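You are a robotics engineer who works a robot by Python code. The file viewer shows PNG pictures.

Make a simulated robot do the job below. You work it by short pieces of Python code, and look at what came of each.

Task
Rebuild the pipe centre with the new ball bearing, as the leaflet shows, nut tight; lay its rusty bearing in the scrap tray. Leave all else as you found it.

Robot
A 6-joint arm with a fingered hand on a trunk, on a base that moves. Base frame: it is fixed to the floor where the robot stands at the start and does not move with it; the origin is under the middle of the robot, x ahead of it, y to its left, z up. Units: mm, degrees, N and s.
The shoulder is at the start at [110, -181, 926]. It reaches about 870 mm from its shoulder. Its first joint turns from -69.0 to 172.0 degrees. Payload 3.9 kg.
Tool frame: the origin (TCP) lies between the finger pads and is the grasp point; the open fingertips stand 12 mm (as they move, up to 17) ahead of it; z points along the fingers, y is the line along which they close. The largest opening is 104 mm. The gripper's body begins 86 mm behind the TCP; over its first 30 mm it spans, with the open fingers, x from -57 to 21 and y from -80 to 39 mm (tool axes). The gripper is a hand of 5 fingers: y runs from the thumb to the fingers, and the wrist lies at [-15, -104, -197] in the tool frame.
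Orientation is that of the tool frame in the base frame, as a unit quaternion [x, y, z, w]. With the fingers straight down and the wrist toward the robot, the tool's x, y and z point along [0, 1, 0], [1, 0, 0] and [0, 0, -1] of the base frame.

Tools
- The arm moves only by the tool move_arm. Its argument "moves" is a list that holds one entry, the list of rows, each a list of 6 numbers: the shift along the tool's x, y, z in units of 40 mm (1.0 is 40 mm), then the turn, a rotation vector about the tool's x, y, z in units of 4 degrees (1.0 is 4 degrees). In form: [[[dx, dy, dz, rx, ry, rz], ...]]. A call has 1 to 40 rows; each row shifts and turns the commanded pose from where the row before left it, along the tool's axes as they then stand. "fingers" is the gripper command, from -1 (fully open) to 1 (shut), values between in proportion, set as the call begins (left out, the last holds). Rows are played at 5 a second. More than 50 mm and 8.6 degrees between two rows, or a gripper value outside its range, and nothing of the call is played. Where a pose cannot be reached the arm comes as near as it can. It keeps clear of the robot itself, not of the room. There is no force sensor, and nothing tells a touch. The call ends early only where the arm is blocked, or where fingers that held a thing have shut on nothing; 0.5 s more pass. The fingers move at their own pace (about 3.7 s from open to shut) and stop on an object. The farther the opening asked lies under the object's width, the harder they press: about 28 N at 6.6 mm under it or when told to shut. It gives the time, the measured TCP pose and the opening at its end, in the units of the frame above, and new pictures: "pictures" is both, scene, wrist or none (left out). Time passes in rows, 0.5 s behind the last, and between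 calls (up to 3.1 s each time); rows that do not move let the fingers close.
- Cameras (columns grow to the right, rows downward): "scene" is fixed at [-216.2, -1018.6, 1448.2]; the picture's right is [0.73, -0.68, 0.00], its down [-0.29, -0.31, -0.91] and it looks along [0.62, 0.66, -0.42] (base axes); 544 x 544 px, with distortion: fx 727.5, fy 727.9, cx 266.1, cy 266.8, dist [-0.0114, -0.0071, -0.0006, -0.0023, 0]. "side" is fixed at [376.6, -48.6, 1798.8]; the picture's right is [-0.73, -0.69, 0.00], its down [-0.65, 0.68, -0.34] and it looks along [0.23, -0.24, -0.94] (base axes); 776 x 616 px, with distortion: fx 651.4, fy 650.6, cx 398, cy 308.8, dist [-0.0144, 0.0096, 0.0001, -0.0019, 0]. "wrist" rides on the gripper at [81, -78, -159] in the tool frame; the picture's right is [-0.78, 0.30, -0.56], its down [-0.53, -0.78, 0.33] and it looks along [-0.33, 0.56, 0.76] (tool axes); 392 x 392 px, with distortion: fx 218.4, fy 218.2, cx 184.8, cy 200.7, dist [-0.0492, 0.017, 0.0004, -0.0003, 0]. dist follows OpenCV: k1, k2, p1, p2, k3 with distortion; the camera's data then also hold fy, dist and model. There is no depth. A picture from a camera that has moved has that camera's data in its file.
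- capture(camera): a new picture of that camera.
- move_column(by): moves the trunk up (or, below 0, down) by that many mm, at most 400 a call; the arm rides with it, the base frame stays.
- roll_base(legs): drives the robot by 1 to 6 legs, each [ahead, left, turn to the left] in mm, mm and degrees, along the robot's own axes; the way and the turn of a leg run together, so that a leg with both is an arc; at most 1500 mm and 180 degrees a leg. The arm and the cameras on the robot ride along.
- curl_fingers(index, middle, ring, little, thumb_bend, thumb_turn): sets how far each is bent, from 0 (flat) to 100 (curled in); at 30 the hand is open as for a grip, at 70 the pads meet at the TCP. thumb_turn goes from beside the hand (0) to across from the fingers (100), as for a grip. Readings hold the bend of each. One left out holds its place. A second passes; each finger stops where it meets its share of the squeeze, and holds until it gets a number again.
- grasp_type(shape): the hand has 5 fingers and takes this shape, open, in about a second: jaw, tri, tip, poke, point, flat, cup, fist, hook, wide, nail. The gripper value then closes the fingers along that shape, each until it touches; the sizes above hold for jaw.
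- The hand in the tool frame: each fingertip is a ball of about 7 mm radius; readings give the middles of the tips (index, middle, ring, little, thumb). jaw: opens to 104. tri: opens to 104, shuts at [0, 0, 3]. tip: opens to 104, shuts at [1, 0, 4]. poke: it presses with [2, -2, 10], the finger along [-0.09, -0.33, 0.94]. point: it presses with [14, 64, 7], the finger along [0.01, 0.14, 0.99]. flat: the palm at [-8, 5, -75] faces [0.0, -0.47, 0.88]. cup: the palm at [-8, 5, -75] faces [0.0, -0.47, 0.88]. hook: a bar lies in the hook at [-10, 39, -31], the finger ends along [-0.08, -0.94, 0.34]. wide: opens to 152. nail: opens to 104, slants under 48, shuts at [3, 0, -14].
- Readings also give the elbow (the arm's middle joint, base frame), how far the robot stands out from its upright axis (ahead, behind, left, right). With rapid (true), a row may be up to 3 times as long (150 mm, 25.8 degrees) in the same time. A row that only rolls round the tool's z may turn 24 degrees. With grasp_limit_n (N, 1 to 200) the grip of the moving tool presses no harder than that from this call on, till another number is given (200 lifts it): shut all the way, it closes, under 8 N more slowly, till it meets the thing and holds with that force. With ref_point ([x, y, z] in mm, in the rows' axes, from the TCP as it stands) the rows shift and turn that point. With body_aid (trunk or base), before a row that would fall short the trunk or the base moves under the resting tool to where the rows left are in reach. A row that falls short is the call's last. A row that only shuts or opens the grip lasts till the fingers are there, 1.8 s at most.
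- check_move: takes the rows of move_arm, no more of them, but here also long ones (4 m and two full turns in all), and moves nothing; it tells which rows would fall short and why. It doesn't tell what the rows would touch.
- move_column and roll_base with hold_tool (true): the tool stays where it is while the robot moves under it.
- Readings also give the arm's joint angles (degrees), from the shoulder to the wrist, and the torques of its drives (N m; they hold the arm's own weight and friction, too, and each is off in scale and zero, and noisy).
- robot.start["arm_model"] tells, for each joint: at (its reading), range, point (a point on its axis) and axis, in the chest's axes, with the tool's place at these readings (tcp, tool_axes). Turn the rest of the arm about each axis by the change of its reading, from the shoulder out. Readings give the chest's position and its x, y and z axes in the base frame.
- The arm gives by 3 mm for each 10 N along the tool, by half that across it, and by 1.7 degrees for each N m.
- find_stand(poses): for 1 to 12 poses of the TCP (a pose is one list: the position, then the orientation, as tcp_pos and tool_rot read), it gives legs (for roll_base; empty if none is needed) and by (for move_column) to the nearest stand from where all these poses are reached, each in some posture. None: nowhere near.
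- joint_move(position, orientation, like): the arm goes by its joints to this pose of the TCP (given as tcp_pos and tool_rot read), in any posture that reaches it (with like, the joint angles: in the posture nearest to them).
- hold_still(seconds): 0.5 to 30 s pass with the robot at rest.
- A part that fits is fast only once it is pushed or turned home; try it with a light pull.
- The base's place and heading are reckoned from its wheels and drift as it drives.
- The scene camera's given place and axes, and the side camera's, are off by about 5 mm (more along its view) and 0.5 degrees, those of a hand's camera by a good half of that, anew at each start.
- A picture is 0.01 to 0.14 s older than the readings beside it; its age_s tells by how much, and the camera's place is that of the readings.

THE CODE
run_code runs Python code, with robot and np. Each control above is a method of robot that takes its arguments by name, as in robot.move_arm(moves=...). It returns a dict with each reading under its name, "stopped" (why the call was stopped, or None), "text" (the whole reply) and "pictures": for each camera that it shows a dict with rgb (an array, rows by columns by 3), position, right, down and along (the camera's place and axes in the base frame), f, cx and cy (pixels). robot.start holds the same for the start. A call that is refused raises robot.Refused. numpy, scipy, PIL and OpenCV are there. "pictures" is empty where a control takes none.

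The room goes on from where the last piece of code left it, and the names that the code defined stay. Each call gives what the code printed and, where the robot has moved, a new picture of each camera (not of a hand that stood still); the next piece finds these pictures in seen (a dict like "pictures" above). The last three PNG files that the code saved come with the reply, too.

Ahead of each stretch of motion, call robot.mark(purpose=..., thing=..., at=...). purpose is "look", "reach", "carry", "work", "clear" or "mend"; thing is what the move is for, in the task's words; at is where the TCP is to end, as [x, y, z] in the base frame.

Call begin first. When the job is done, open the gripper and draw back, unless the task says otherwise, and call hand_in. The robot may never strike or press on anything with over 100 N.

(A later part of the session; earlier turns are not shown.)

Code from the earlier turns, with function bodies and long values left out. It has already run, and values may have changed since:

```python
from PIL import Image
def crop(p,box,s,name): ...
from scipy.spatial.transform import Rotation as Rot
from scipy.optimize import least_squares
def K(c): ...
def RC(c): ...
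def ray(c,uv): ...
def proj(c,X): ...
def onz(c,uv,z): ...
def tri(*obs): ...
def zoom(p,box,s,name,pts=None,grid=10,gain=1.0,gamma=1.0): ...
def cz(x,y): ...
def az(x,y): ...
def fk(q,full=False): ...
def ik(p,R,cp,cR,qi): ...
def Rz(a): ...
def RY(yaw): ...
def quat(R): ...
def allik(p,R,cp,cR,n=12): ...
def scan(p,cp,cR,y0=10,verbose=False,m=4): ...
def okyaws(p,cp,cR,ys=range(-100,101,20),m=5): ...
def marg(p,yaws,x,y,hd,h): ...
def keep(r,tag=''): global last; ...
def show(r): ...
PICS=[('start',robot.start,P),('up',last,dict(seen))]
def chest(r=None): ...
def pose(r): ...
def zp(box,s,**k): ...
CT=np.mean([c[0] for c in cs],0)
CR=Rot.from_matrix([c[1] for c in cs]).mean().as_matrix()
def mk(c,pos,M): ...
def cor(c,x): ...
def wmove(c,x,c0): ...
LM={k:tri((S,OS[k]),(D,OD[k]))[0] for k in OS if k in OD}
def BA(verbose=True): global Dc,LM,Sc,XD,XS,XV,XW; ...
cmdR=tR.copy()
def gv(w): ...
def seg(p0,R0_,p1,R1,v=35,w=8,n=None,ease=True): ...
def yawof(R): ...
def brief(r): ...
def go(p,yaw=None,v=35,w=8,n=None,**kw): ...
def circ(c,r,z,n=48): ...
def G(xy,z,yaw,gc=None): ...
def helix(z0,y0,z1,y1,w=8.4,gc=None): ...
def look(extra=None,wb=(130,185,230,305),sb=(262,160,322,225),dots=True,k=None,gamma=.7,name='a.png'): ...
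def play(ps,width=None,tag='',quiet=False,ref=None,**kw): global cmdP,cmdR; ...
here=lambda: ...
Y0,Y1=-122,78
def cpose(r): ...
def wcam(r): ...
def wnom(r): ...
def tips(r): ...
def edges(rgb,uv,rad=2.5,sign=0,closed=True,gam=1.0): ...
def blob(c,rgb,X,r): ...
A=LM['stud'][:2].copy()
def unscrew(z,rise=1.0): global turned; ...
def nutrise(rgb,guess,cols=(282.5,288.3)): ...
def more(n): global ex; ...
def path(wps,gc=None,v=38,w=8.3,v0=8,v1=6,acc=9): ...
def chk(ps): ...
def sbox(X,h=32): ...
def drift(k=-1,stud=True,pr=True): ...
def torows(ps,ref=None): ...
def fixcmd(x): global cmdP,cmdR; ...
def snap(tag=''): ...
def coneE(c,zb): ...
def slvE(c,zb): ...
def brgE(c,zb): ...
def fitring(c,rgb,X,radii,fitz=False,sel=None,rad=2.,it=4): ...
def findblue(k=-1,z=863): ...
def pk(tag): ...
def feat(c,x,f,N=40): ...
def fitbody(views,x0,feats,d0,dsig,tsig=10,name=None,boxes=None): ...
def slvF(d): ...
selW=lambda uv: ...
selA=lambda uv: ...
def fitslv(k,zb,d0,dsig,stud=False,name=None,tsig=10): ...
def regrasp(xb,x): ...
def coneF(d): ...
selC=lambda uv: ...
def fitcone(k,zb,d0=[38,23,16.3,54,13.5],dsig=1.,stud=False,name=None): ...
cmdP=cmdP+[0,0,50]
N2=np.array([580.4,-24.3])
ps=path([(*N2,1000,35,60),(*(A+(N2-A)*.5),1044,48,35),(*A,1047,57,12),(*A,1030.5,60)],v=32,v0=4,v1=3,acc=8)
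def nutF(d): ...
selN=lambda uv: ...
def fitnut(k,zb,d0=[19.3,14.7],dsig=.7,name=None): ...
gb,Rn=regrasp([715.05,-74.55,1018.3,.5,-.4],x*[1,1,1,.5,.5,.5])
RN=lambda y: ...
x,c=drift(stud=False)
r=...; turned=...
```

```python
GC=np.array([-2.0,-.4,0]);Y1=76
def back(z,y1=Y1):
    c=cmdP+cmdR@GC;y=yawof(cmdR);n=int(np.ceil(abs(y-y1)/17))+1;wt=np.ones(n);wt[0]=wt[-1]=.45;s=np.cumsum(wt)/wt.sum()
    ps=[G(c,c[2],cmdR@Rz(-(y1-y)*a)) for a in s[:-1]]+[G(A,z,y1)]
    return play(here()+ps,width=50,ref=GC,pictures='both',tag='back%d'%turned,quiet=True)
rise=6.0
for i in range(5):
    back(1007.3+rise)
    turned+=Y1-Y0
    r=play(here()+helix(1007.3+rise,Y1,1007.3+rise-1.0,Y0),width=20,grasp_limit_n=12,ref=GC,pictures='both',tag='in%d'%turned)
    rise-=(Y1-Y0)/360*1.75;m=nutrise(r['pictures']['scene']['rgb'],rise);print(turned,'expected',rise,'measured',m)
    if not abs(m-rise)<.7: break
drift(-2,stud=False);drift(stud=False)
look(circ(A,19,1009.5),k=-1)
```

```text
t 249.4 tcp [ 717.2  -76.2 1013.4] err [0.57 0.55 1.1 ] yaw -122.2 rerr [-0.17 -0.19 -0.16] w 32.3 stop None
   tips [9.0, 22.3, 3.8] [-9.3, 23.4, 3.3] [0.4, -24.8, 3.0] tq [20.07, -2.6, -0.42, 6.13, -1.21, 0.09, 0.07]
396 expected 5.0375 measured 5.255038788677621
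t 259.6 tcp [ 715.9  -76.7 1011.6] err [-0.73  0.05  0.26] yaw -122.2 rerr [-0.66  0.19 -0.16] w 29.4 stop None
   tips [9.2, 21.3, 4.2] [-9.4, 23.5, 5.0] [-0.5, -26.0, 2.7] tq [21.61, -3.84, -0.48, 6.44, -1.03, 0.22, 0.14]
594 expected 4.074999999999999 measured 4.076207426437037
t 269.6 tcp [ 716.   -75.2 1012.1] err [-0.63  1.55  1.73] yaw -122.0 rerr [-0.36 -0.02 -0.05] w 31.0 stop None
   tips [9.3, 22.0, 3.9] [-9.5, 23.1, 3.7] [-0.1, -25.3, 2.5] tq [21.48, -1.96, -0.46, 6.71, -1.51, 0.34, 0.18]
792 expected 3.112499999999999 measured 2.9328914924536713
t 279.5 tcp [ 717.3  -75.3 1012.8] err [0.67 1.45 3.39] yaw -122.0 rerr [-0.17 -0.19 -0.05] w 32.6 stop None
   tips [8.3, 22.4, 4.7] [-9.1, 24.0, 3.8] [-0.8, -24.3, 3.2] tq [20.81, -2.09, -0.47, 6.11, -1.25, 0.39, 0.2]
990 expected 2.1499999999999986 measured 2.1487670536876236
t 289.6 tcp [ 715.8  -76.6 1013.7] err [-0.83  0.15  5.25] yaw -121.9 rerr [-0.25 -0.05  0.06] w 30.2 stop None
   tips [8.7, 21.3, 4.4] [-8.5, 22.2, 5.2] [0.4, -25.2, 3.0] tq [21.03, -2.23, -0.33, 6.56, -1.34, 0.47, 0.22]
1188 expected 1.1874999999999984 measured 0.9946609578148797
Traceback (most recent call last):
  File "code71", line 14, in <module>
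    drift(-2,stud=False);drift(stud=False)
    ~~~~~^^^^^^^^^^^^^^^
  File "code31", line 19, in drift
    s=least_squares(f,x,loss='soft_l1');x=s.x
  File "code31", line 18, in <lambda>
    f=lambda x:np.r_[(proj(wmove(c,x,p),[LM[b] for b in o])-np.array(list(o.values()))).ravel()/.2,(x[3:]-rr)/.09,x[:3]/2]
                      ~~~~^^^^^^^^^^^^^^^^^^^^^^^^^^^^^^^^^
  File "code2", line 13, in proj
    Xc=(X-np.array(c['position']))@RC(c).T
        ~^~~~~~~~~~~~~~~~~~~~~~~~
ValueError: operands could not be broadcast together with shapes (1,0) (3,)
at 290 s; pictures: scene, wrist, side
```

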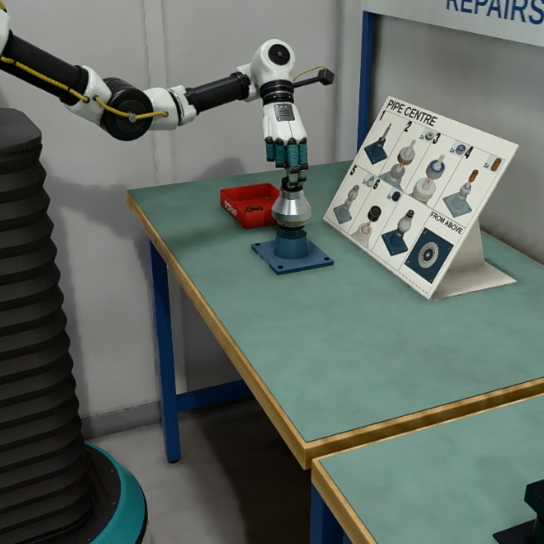

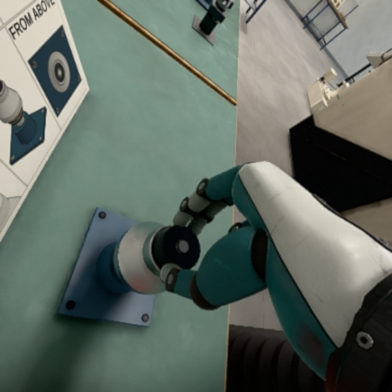

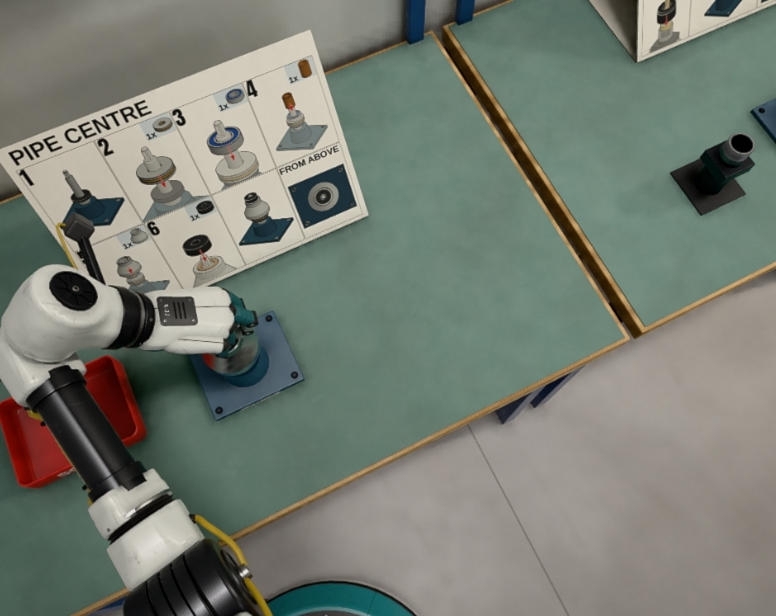

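```python
def drift(k=-1,stud=True,pr=True):
    _,r,pp=PICS[k];c=wcam(r);p,R=cpose(r);rgb=pp['wrist']['rgb']
    rr=np.degrees(Rot.from_matrix(pose(r)[1]@R.T).as_rotvec())/2+np.degrees(Rot.from_matrix(RC(pp['wrist']).T@CR@R.T).as_rotvec())/2
    t0=(pose(r)[0]+np.array(pp['wrist']['position'])-RC(pp['wrist']).T@CR@CT)/2-p-[0,.9,0]
    x=np.r_[t0,rr]
    for it in range(2):
        c1=wmove(c,x,p);o={}
        for b in ('b1','b2','b3','b4')+(('stud',) if stud else ()):
            u=blob(c1,rgb,LM[b],5. if b!='stud' else 4.6)
            if u: o[b]=u
        if not o: print('no landmarks',x);return x,c1
        f=lambda x:np.r_[(proj(wmove(c,x,p),[LM[b] for b in o])-np.array(list(o.values()))).ravel()/.2,(x[3:]-rr)/.09,(x[:3]-t0)/1.5]
        s=least_squares(f,x,loss='soft_l1');x=s.x
    if pr: print(PICS[k][0],'drift',x,list(o),'res',np.abs(s.fun[:-6]*.2).max().round(2))
    return x,wmove(c,x,p)
for k in range(-11,0): drift(k,stud=False)
look(circ(A,19,1009.5),k=-1)
print(last['text'])
```

```text
in1 drift [ 0.05  0.63  2.01 -0.41  0.07  0.06] ['b1', 'b3', 'b4'] res 0.18
back198 drift [ 1.07  0.73  0.89  0.12  0.09 -0.14] ['b1', 'b2', 'b3'] res 0.12
in396 drift [ 0.56  0.7   1.17 -0.19 -0.21 -0.11] ['b1', 'b3', 'b4'] res 0.23
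back396 drift [1.25 0.76 1.03 0.03 0.06 0.26] ['b1', 'b2', 'b3'] res 0.08
in594 drift [ 0.33  0.28  1.5  -0.72  0.1  -0.17] ['b1', 'b3', 'b4'] res 0.15
back594 drift [ 1.64 -0.61  2.32  0.06 -0.01  0.14] ['b1', 'b2', 'b3'] res 0.09
in792 drift [-0.21  0.46  2.36 -0.41  0.    0.13] ['b1', 'b3', 'b4'] res 0.27
back792 drift [2.16 0.37 4.63 0.2  0.01 0.27] ['b1', 'b2', 'b3'] res 0.1
in990 drift [ 0.53  0.72  3.83 -0.23 -0.23  0.03] ['b1', 'b3', 'b4'] res 0.29
back990 drift [ 1.78  0.75  4.37  0.29 -0.14  0.2 ] ['b1', 'b2', 'b3'] res 0.04
in1188 drift [-0.9   0.39  4.67 -0.31 -0.07  0.17] ['b1', 'b3', 'b4'] res 0.25
clock: 289.6
tcp_pos: [715.8, -76.6, 1013.7]
tool_rot: [0.961, -0.275, 0.001, 0.002]
grip_width: 30.2
shape: tri
bend: [59.0, 58.0, 100.0, 100.0, 57.0, 100.0]
fingertips: [[8.7, 21.3, 4.4], [-8.5, 22.2, 5.2], [-25.2, -3.1, -65.1], [-36.7, -5.2, -71.0], [0.4, -25.2, 3.0]]
joint angles: [49.8, -8.1, 0.0, 49.6, -42.4, -110.5, 101.9]
joint torques: [21.03, -2.23, -0.33, 6.56, -1.34, 0.47, 0.22]
elbow: [471.7, 125.1, 1153.6]
joints allow a turn about the tool's z of: [30.0, -210.0]
trunk travel left (down, up): [-446.0, 12.0]
robot x, y, heading: [238.3, 328.9, -15.5]
stands out: [625.0, 309.0, 284.0, 319.0]
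chest position: [212.5, 332.7, 1344.0]
chest axes: [[0.9639, -0.2663, -0.0021], [0.2663, 0.9639, 0.0024], [0.0014, -0.0028, 1.0]]
at 290 s; pictures: a.png
```

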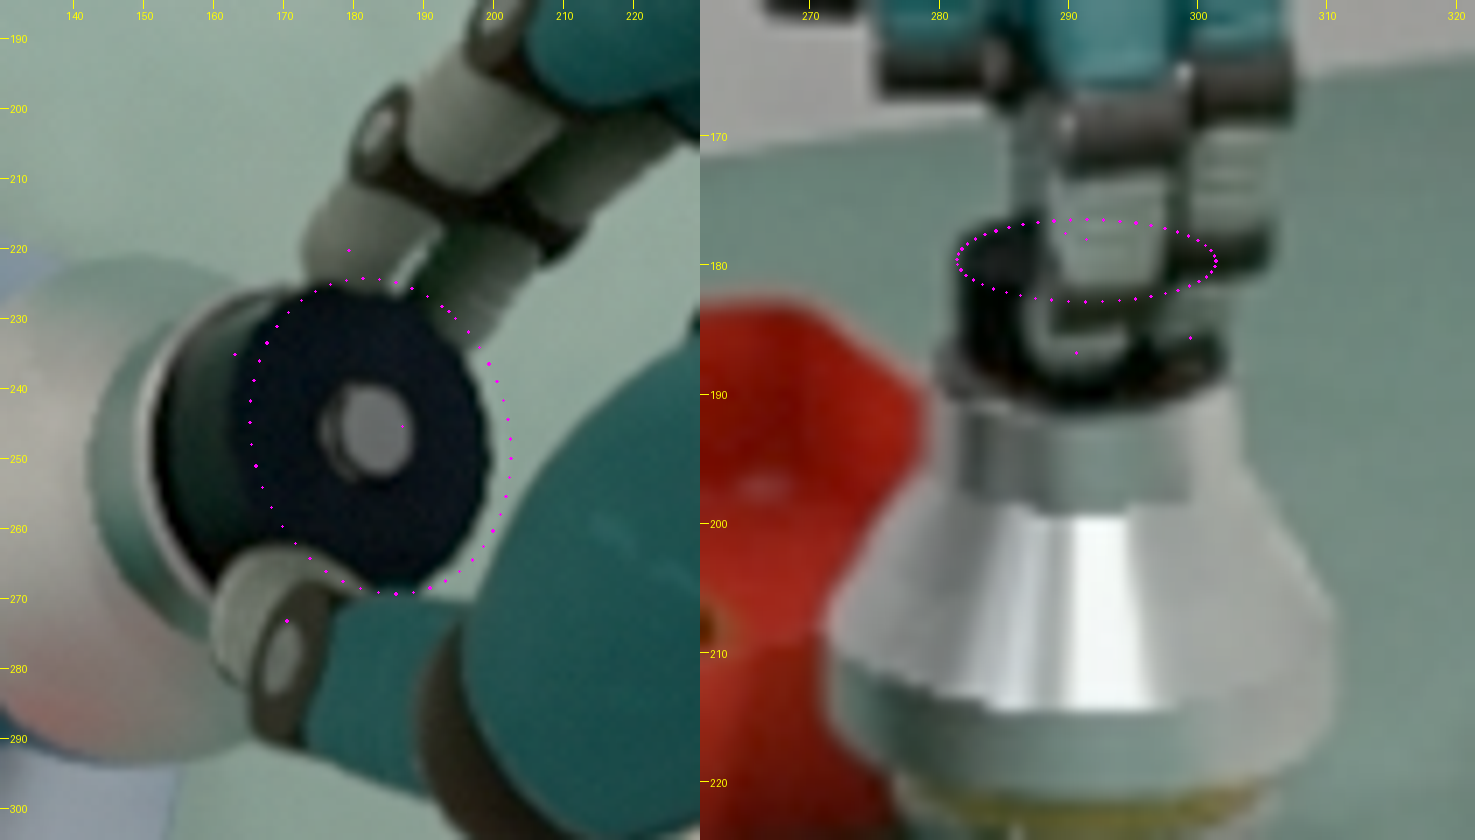

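```python
fixcmd([.4,.5,4.6,0,0,.1])
back(1008.0);x,c=drift(stud=False)
assert np.abs(x[:3]).max()<2.2
turned+=Y1-Y0
r=play(here()+helix(1008.0,Y1,1008.0,Y0),width=20,grasp_limit_n=12,ref=GC,pictures='both',tag='in%d'%turned)
print(turned,nutrise(r['pictures']['scene']['rgb'],.2));drift(stud=False)
look(circ(A,19,1009.5),k=-1)
```

```text
back1188 drift [ 0.85  0.44  1.02  0.16 -0.06  0.23] ['b1', 'b2', 'b3'] res 0.1
t 299.8 tcp [ 716.5  -76.5 1007.5] err [-0.13  0.25 -0.5 ] yaw -122.3 rerr [-0.36 -0.02 -0.27] w 29.0 stop None
   tips [9.4, 21.4, 4.5] [-8.8, 22.8, 4.0] [0.1, -26.1, 3.4] tq [21.19, -2.76, -0.48, 6.23, -1.24, -0.28, 0.05]
1386 0.034510088486853
in1386 drift [-0.14  0.38  0.18 -0.38 -0.04 -0.16] ['b1', 'b3', 'b4'] res 0.25
at 300 s; pictures: scene, wrist, side, a.png
```

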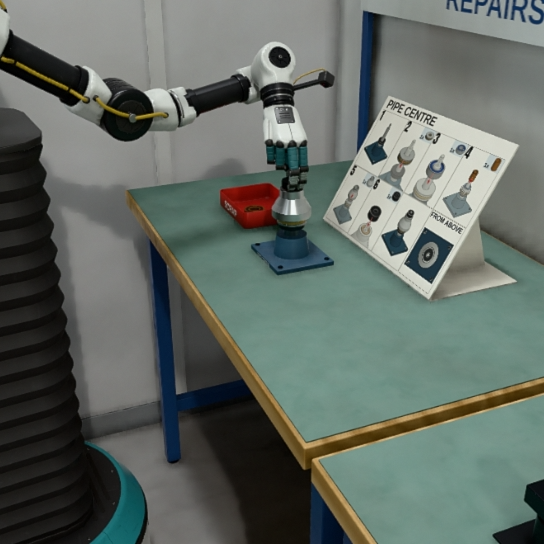

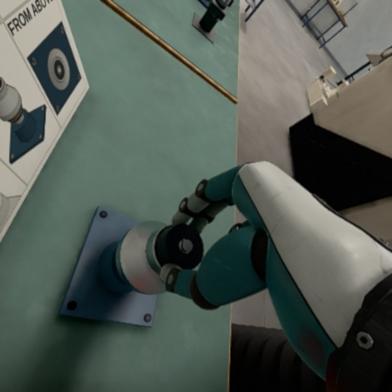

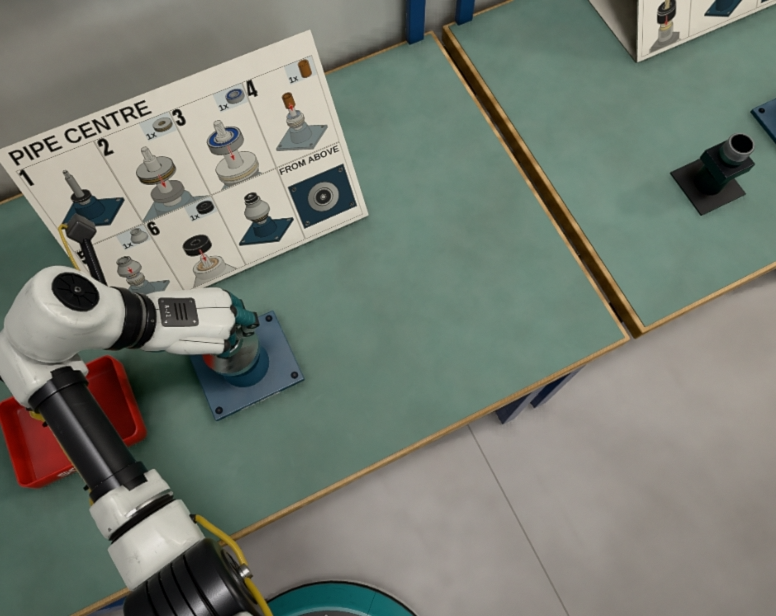

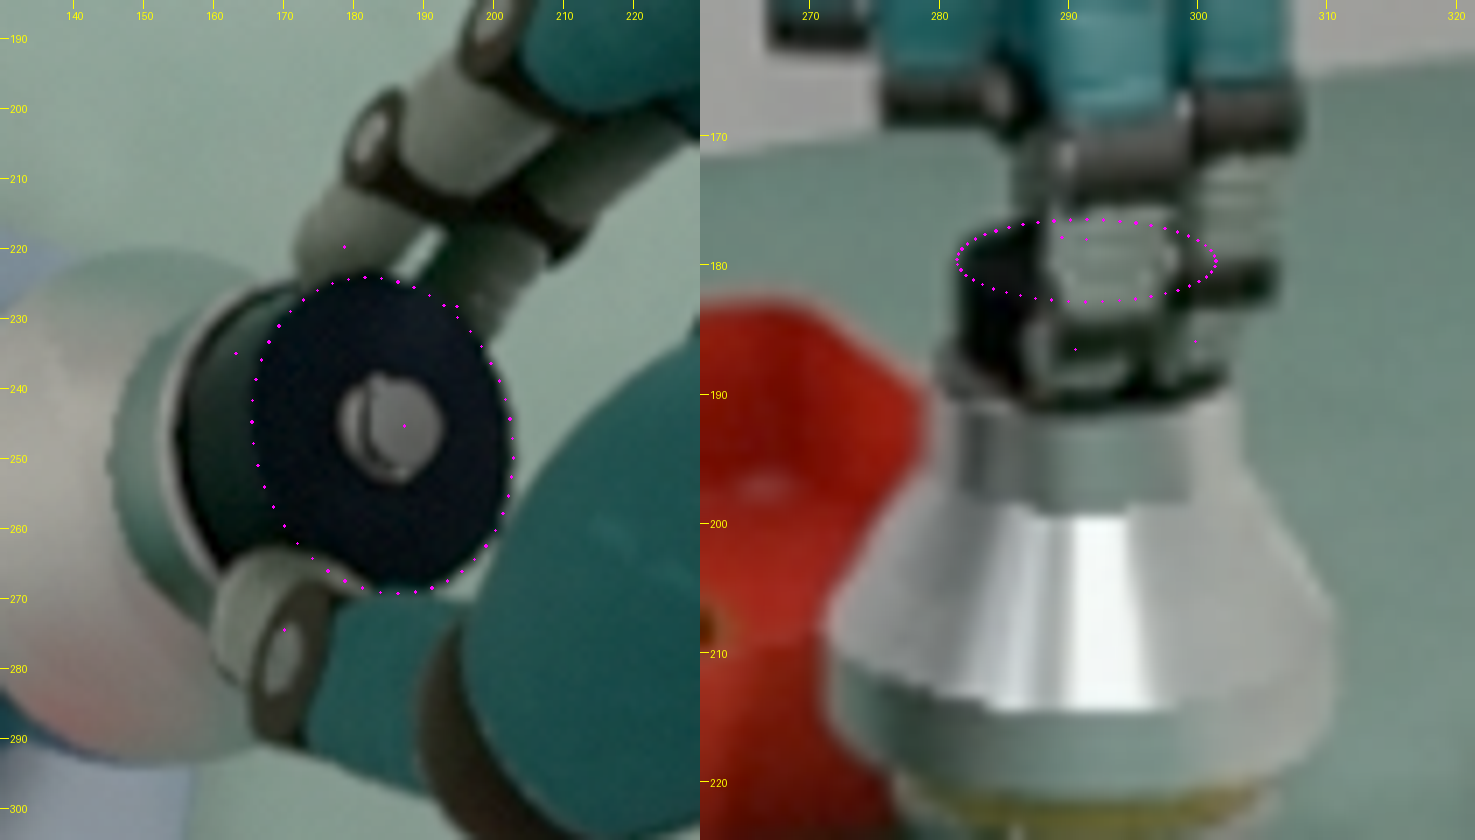

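```python
fixcmd([.3,.4,.5,0,0,0])
r=back(1007.5,45);brief(r);x,c=drift(stud=False)
assert np.abs(x[:3]).max()<2.2
y=45
for i,dy in enumerate((40,24,24,24)):
    ps=helix(1007.5,y,1007.5,y-dy,w=8);y-=dy;turned+=dy
    if i==0: r=play(here()+ps,width=16,grasp_limit_n=200,ref=GC,pictures='both',tag='tight%d'%turned)
    else: r=play(ps,ref=GC,pictures='both',tag='tight%d'%turned)
    x,c=drift(stud=False)
    if x[5]>.9 or abs(r['joint torques'][6])>.5: break
look(circ(A,19,1009.5),k=-1)
```

```text
t 303.3 tcp [ 714.8  -73.4 1008.4] err [0.78 0.25 0.9 ] yaw 45.1 rerr [-0.19 -0.17  0.08] w 49.9 stop None
   tips [9.2, 31.4, 3.7] [-9.2, 32.5, 4.6] [0.2, -33.2, 3.3] tq [17.13, 3.03, -0.54, 5.82, -0.14, 0.53, 0.1]
back1386 drift [ 0.11 -0.61  0.91 -0.18 -0.24  0.15] ['b1', 'b2', 'b3'] res 0.12
t 305.7 tcp [ 714.7  -72.3 1007.9] err [-0.67  1.02  0.4 ] yaw 5.3 rerr [0.32 0.01 0.27] w 25.1 stop None
   tips [9.2, 20.8, 3.9] [-9.1, 21.5, 3.6] [0.6, -23.6, 3.3] tq [16.13, 3.28, -0.46, 6.68, -0.87, 1.15, 0.1]
tight1426 drift [-0.13 -0.82  0.73  0.37 -0.05  0.48] ['b1', 'b2', 'b3', 'b4'] res 1.96
t 306.9 tcp [ 715.1  -71.2 1006.9] err [-1.08  2.39 -0.6 ] yaw -18.4 rerr [ 0.13 -0.19  0.61] w 23.6 stop None
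   tips [9.2, 18.9, 4.3] [-8.4, 22.2, 3.9] [-4.8, -24.2, 3.3] tq [16.59, 2.94, -0.47, 7.06, -1.82, 1.23, 0.2]
tight1450 drift [ 0.28  1.1   0.12  0.18 -0.26  0.58] ['b1', 'b2', 'b4'] res 0.13
t 308.1 tcp [ 719.9  -72.1 1007.4] err [ 3.1   2.06 -0.1 ] yaw -41.8 rerr [ 0.14 -0.32  1.16] w 23.1 stop None
   tips [10.3, 17.7, 3.8] [-8.4, 22.2, 3.9] [-8.6, -24.2, 1.6] tq [17.11, 4.51, -0.52, 7.16, -3.0, 0.72, 0.38]
tight1474 drift [ 1.58  1.94 -0.16  0.2  -0.32  1.21] ['b1', 'b2', 'b4'] res 0.2
at 308 s; pictures: scene, wrist, side, a.png
```

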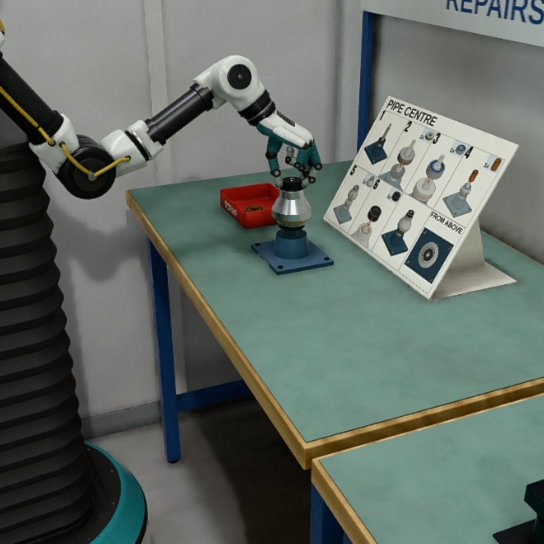

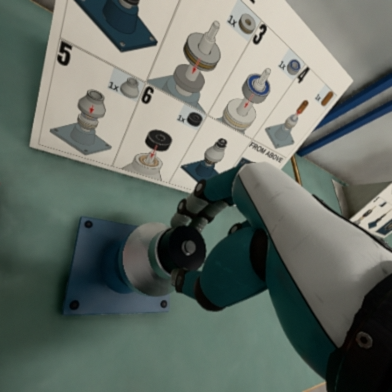

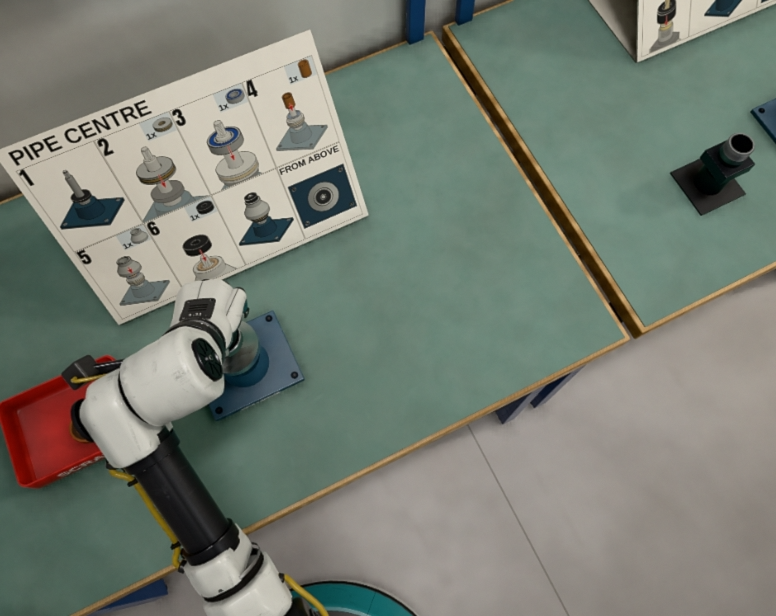

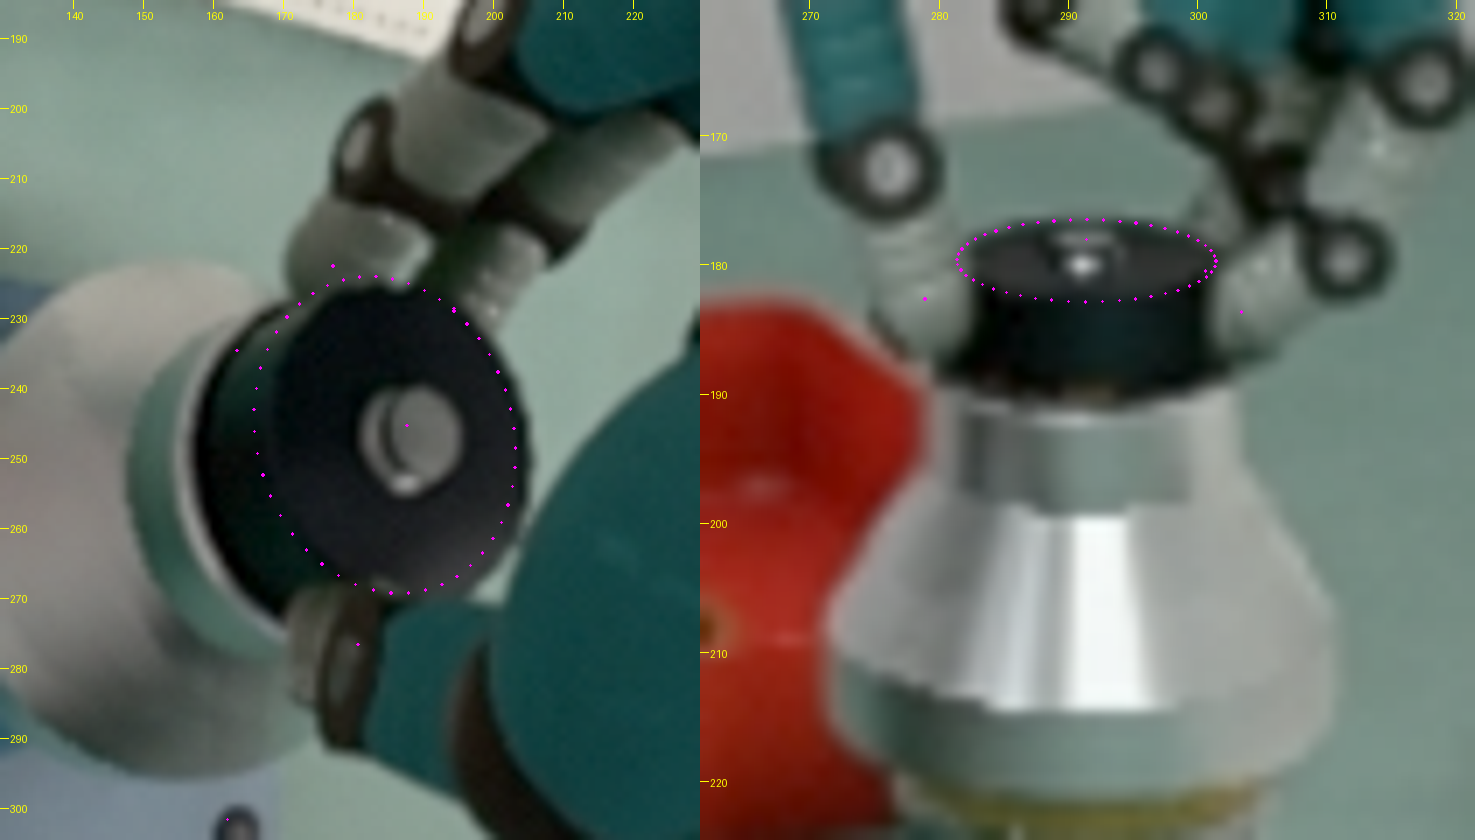

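```python
def nutz(k):
    x,c=drift(k,stud=True,pr=False);rgb=PICS[k][2]['wrist']['rgb'];z=1009.5
    for it in range(3):
        uv=proj(c,circ(A,19,z,180));e,n,st=edges(rgb,uv,1.5,sign=1);ok=(uv[:,0]>197)&(uv[:,1]>236)&(uv[:,1]<252)&(st>15)
        if k<5: ok=(n[:,0]>.8)&(st>15)
        d=np.sum((proj(c,circ(A,19,z+1,180))-uv)*n,1);z+=np.median((np.sum((e-uv)*n,1)/d)[ok])
    return round(z,2)
print('start',nutz(4),nutz(5),'after 86',nutz(6),'after 180',nutz(7),nutz(8))
for k in range(-6,0): print(PICS[k][0],nutz(len(PICS)+k))
print(nutrise(PICS[-1][2]['scene']['rgb'],0,(285,297)),nutrise(PICS[6][2]['scene']['rgb'],0,(285,296)),nutrise(PICS[4][2]['scene']['rgb'],0,(285,296)))
r=play(helix(1007.5,y,1007.5,y-14,w=5),ref=GC,pictures='both',tag='tightlast');y-=14;drift(stud=False)
print(nutz(len(PICS)-1),nutrise(PICS[-1][2]['scene']['rgb'],0,(285,297)))
look(k=-1,dots=False);look(k=5,dots=False,name='b.png');look(k=4,dots=False,name='c.png')
```

```text
start 1010.69 1010.52 after 86 1010.27 after 180 1010.48 1010.63
back1188 1011.05
in1386 1009.93
back1386 1010.51
tight1426 1010.9
tight1450 1010.34
tight1474 1009.5
-0.20153707577195373 0.2055204005790392 -2.2315602219769026e-05
t 310.6 tcp [ 721.7  -78.6 1021.6] err [ 4.66 -4.01 14.1 ] yaw -57.4 rerr [-0.81 -1.31 -0.37] w 53.4 stop stopped in row 4: the held thing left the tool; the commanded pose is now the measured one
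   tips [7.9, 15.0, 4.1] [-8.4, 11.6, 3.2] [-12.6, -43.2, 2.9] tq [15.93, -0.28, -0.5, 5.12, -1.0, 0.56, 0.03]
Traceback (most recent call last):
  File "code75", line 12, in <module>
    r=play(helix(1007.5,y,1007.5,y-14,w=5),ref=GC,pictures='both',tag='tightlast');y-=14;drift(stud=False)
  File "code23", line 20, in play
    if r['stopped']: raise RuntimeError(r['text'])
                     ^^^^^^^^^^^^^^^^^^^^^^^^^^^^^
RuntimeError: clock: 310.6
tcp_pos: [721.7, -78.6, 1021.6]
tool_rot: [0.96, 0.281, 0.009, 0.01]
grip_width: 53.4
shape: tri
bend: [64.0, 68.0, 95.0, 96.0, 33.0, 100.0]
fingertips: [[7.9, 15.0, 4.1], [-8.4, 11.6, 3.2], [-24.6, -7.1, -56.5], [-35.9, -7.0, -61.8], [-12.6, -43.2, 2.9]]
joint angles: [31.7, -5.5, 0.0, 86.2, -29.8, -87.3, 37.1]
joint torques: [15.93, -0.28, -0.5, 5.12, -1.0, 0.56, 0.03]
elbow: [400.3, 127.4, 1078.9]
joints allow a turn about the tool's z of: [90.0, -150.0]
trunk travel left (down, up): [-446.0, 11.0]
robot x, y, heading: [238.0, 329.1, -15.6]
stands out: [616.0, 309.0, 284.0, 324.0]
chest position: [210.9, 333.2, 1342.6]
chest axes: [[0.9638, -0.2665, -0.0015], [0.2665, 0.9638, 0.0016], [0.001, -0.002, 1.0]]
stopped in row 4: the held thing left the tool; the commanded pose is now the measured one
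at 311 s; pictures: scene, wrist, side
```

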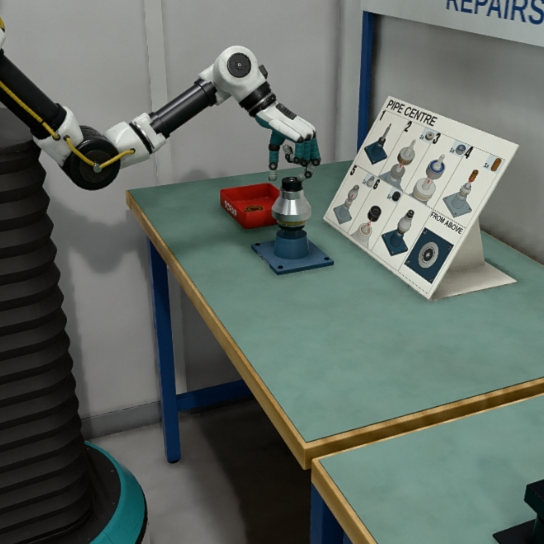

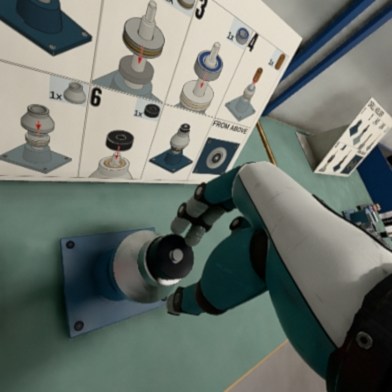

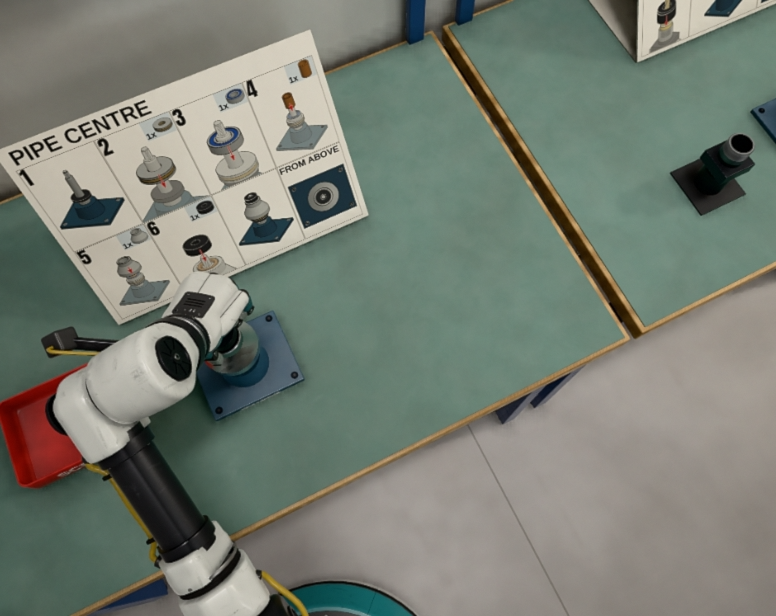

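```python
cmdP,cmdR=pose(last);last['cmd']=(cmdP.copy(),cmdR.copy())
snap('afterslip');x,c=drift()
ims=[robot.capture(camera='scene')['pictures']['scene']['rgb'].astype(float) for i in range(4)]
print([nutrise(i,0,(285,297)) for i in ims])
print('start refs',[nutrise(PICS[k][2]['scene']['rgb'],0,(285,297)) for k in range(5)])
look(k=-1,dots=False,wb=(110,185,240,325));look(k=3,dots=False,name='b.png',wb=(90,170,190,270));look(k=4,dots=False,name='c.png',wb=(110,185,240,325))
```

```text
afterslip drift [-1.48 -0.68 -0.67 -0.1  -0.07  0.03] ['b1', 'b2', 'b4', 'stud'] res 0.27
[np.float64(-0.2009290656233042), np.float64(-0.20024071122327192), np.float64(-0.20328086396073253), np.float64(-0.20098865502129698)]
start refs [np.float64(0.0), np.float64(0.0), np.float64(-8.668251034316121e-05), np.float64(-0.00010258850353439541), np.float64(-8.668251034316121e-05)]
at 311 s; pictures: a.png, b.png, c.png
```

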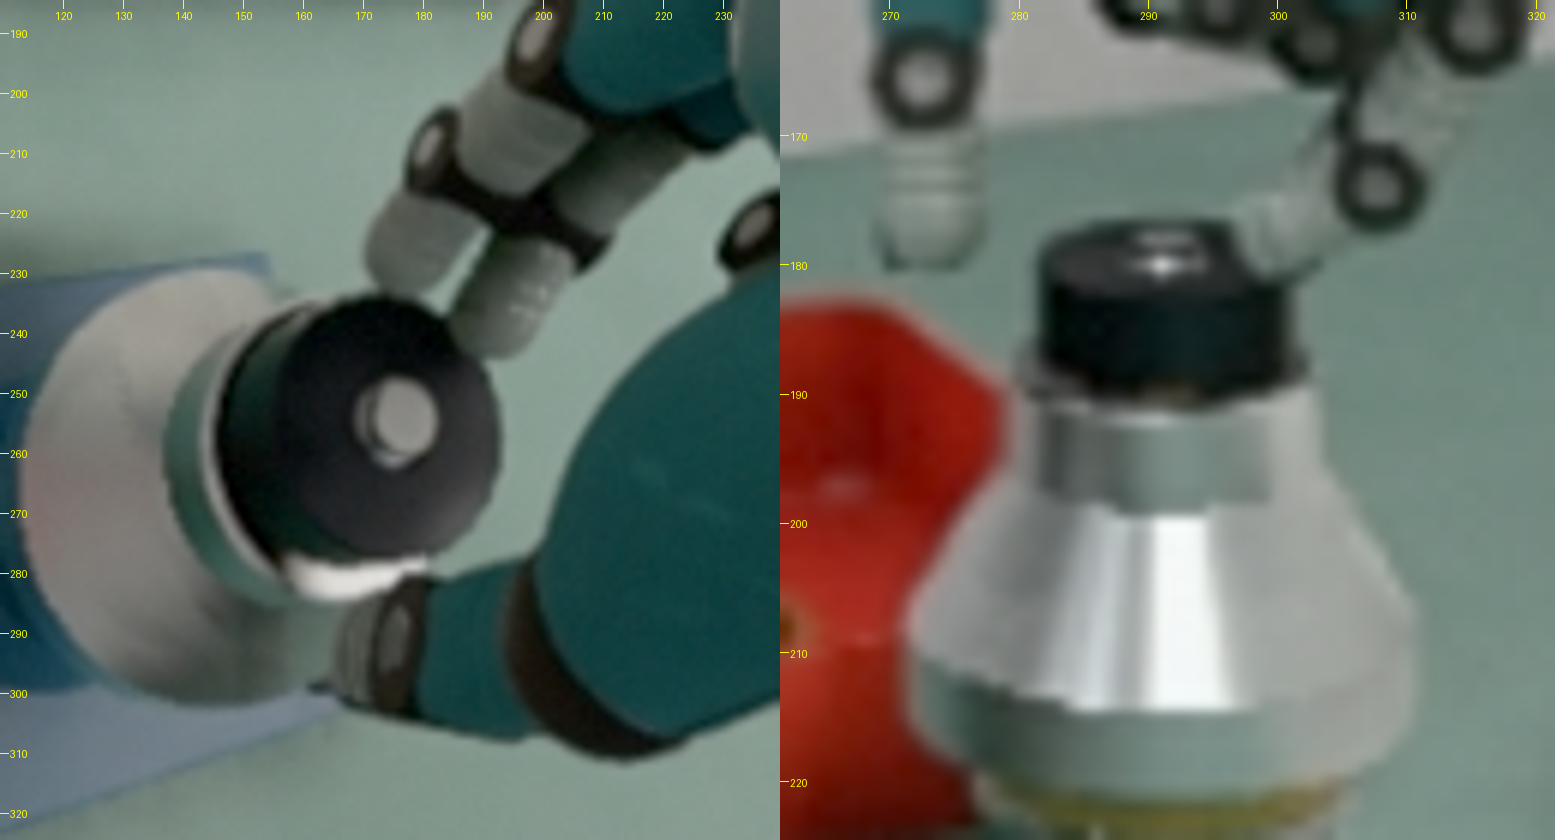

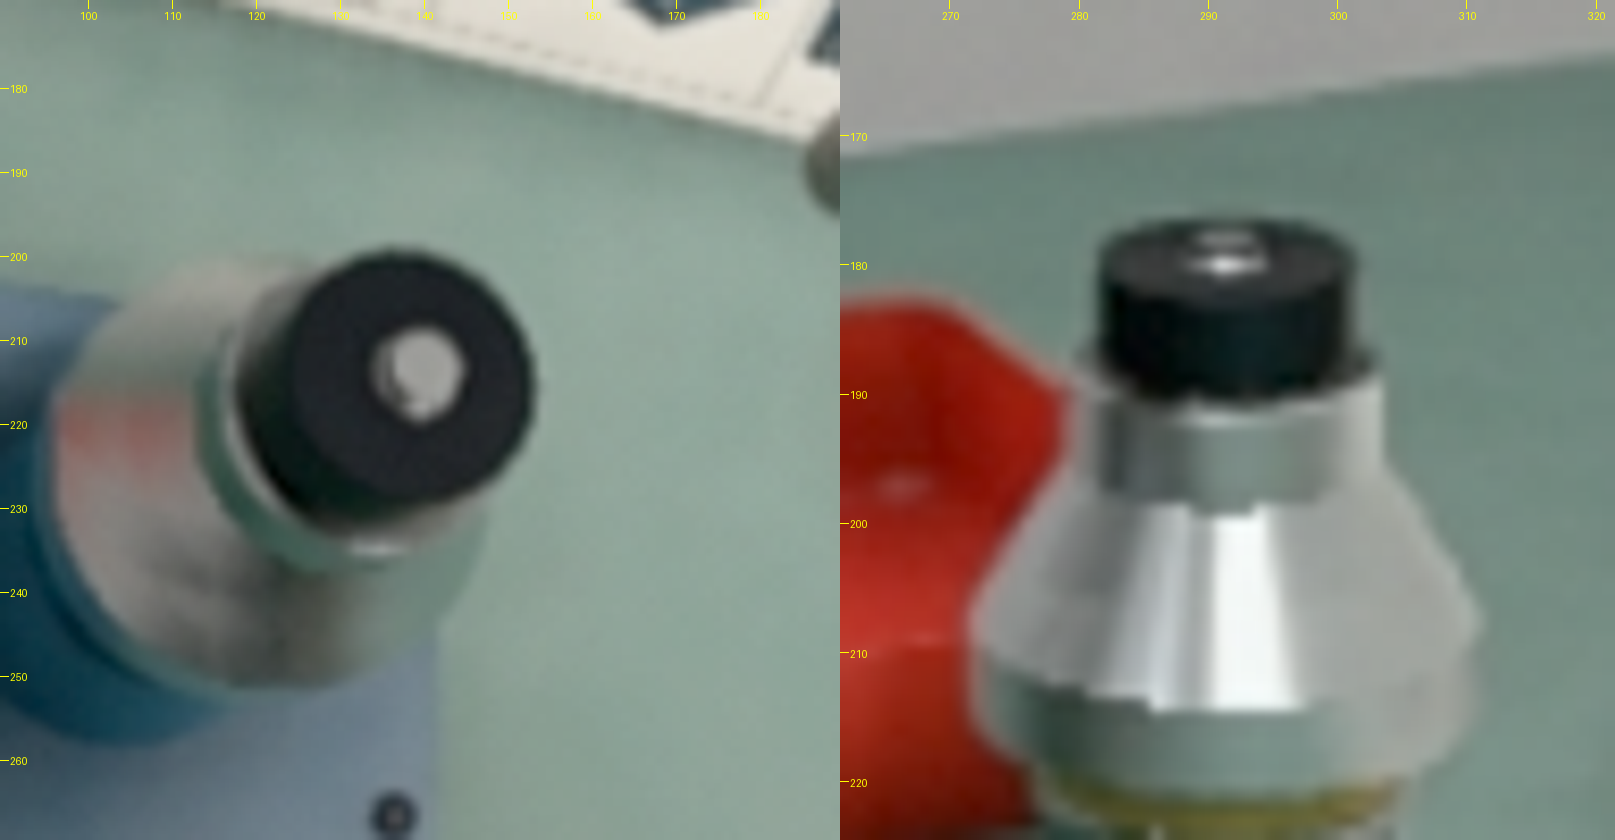

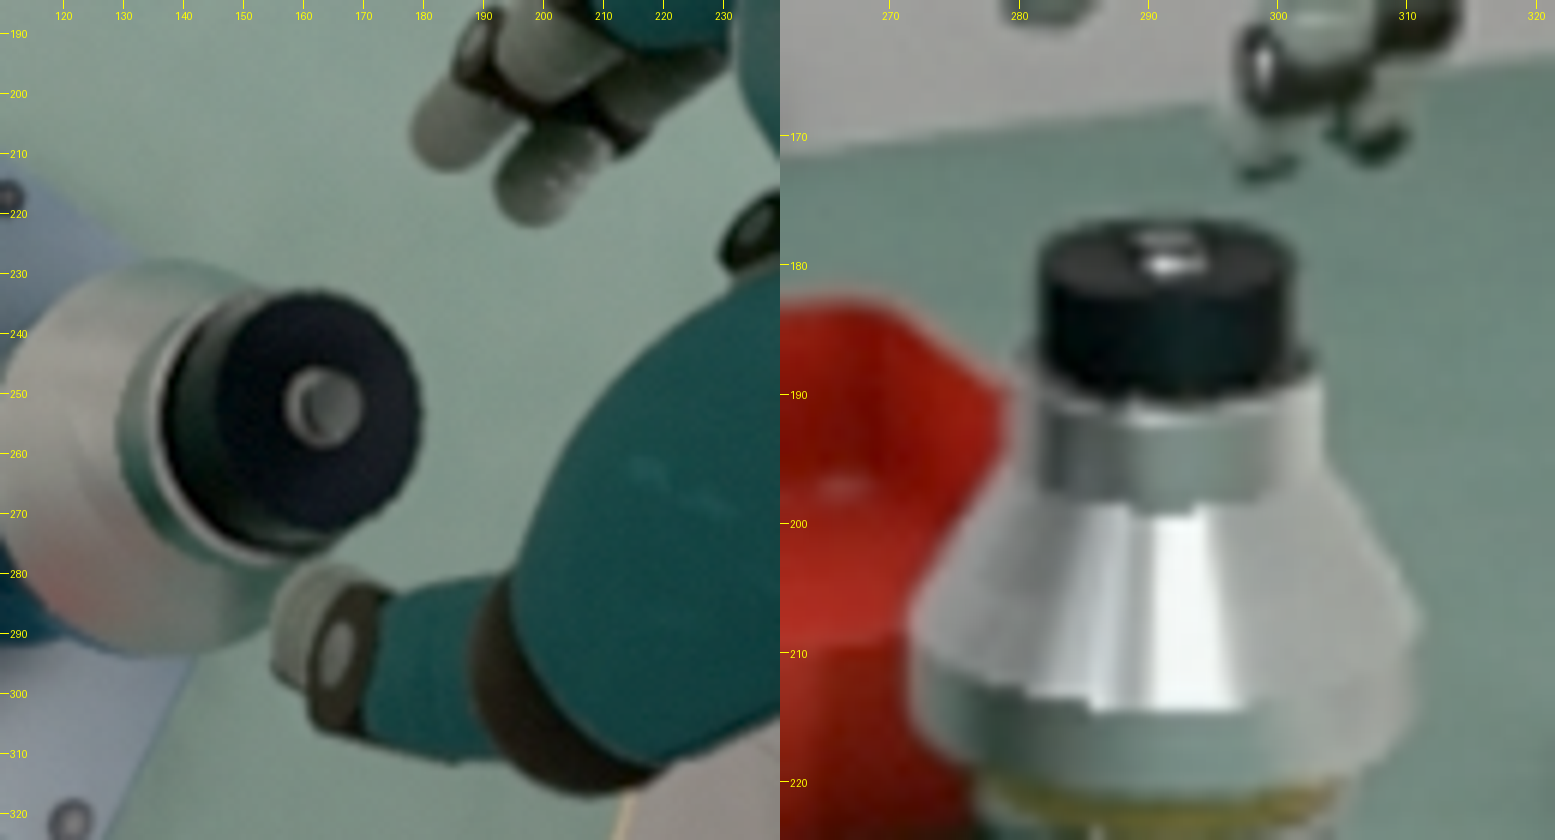

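```python
def fine(rgb,cols):
    uv=proj(Sc,circ(A,19,1009.5,360));top=uv[uv[:,1]<uv[:,1].mean()];top=top[np.argsort(top[:,0])]
    g=rgb[...,1].astype(float);out=[]
    for u in cols:
        v0=np.interp(u,top[:,0],top[:,1]);i=int(round(v0));col=g[i-4:i+3,u];bg=col[:2].mean();fg=35.
        f=np.clip((g[i-2:i+2,u]-fg)/(bg-fg),0,1.);out.append(i-2.5+f.sum()-v0)
    return -np.array(out)/.49
cols=list(range(283,300));ref=np.mean([fine(PICS[k][2]['scene']['rgb'],cols) for k in range(5)],0)
for k in [0,1,2,3,4,6]+[pk(t) for t in ('tight1426','tight1450','tight1474','tightlast','afterslip')]:
    d=fine(PICS[k][2]['scene']['rgb'],cols)-ref;print('%-10s'%PICS[k][0],d,np.median(d[1:13]).round(2))
ims=[zoom(PICS[k][2]['scene'],(276,168,308,196),16,None,gamma=.7,grid=0) for k in [3,6]+[pk(t) for t in ('tight1426','tight1450','tight1474','afterslip')]]
im=Image.new('RGB',(512*3,448*2));[im.paste(a,(512*(i%3),448*(i//3))) for i,a in enumerate(ims)];im.save('a.png')
ims=[zoom(PICS[k][2]['wrist'],(150,205,214,290),7,None,gamma=.6,grid=0) for k in [5,6]+[pk(t) for t in ('tight1426','tight1450','tight1474','afterslip')]]
im=Image.new('RGB',(448*3,595*2));[im.paste(a,(448*(i%3),595*(i//3))) for i,a in enumerate(ims)];im.save('b.png')
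```

```text
start      [-0.01 -0.03 -0.03 -0.05 -0.01 -0.04 -0.14 -0.06 -0.15 -0.23 -0.06 -0.06 -0.05 -0.03 -0.01  0.2   0.04] -0.05
up         [ 0.02  0.01 -0.02 -0.   -0.06 -0.04 -0.11 -0.16 -0.21 -0.13 -0.26 -0.12  0.03 -0.01  0.05  0.22 -0.03] -0.09
rolled     [-0.07 -0.03 -0.04 -0.06  0.    0.01 -0.13 -0.19 -0.3  -0.24 -0.27 -0.07 -0.02 -0.05  0.01  0.15  0.06] -0.06
app1       [0.01 0.02 0.03 0.03 0.   0.02 0.17 0.13 0.28 0.13 0.21 0.1  0.01 0.05 0.08 0.23 0.12] 0.07
app2       [ 0.05  0.04  0.06  0.08  0.07  0.06  0.21  0.28  0.38  0.47  0.38  0.14  0.03  0.04 -0.13 -0.79 -0.18] 0.11
s1a        [0.39 0.4  0.18 0.63 0.28 0.59 0.7  0.55 1.07 1.   0.77 0.42 0.45 1.38 3.3  2.44 2.21] 0.57
tight1426  [ 0.09 -0.75  2.9   2.97  0.08  0.19  0.56  1.09  1.65  1.58  0.43 -0.2   0.01  3.    4.58  2.88 -0.39] 0.5
tight1450  [-1.76  0.17 -0.14  0.33  0.07  0.29  0.42  0.31  0.41  0.49  0.54  0.09  0.35  2.86  2.2   2.75  1.66] 0.32
tight1474  [-0.08 -0.02 -0.22  0.27 -0.07  0.01  0.27  0.19  0.44  0.4   0.49  0.17  0.01  0.35  0.    0.33  1.47] 0.18
tightlast  [-0.06  0.01 -0.19  0.24 -0.01  0.01  0.26  0.37  0.45  0.57  0.59  0.12  0.01  0.35  0.26 -0.89 -1.77] 0.18
afterslip  [-0.09  0.02 -0.18  0.23 -0.06  0.02  0.29  0.29  0.52  0.53  0.5   0.07  0.05  0.12 -2.17 -2.84 -2.86] 0.15
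at 311 s; pictures: a.png, b.png
```

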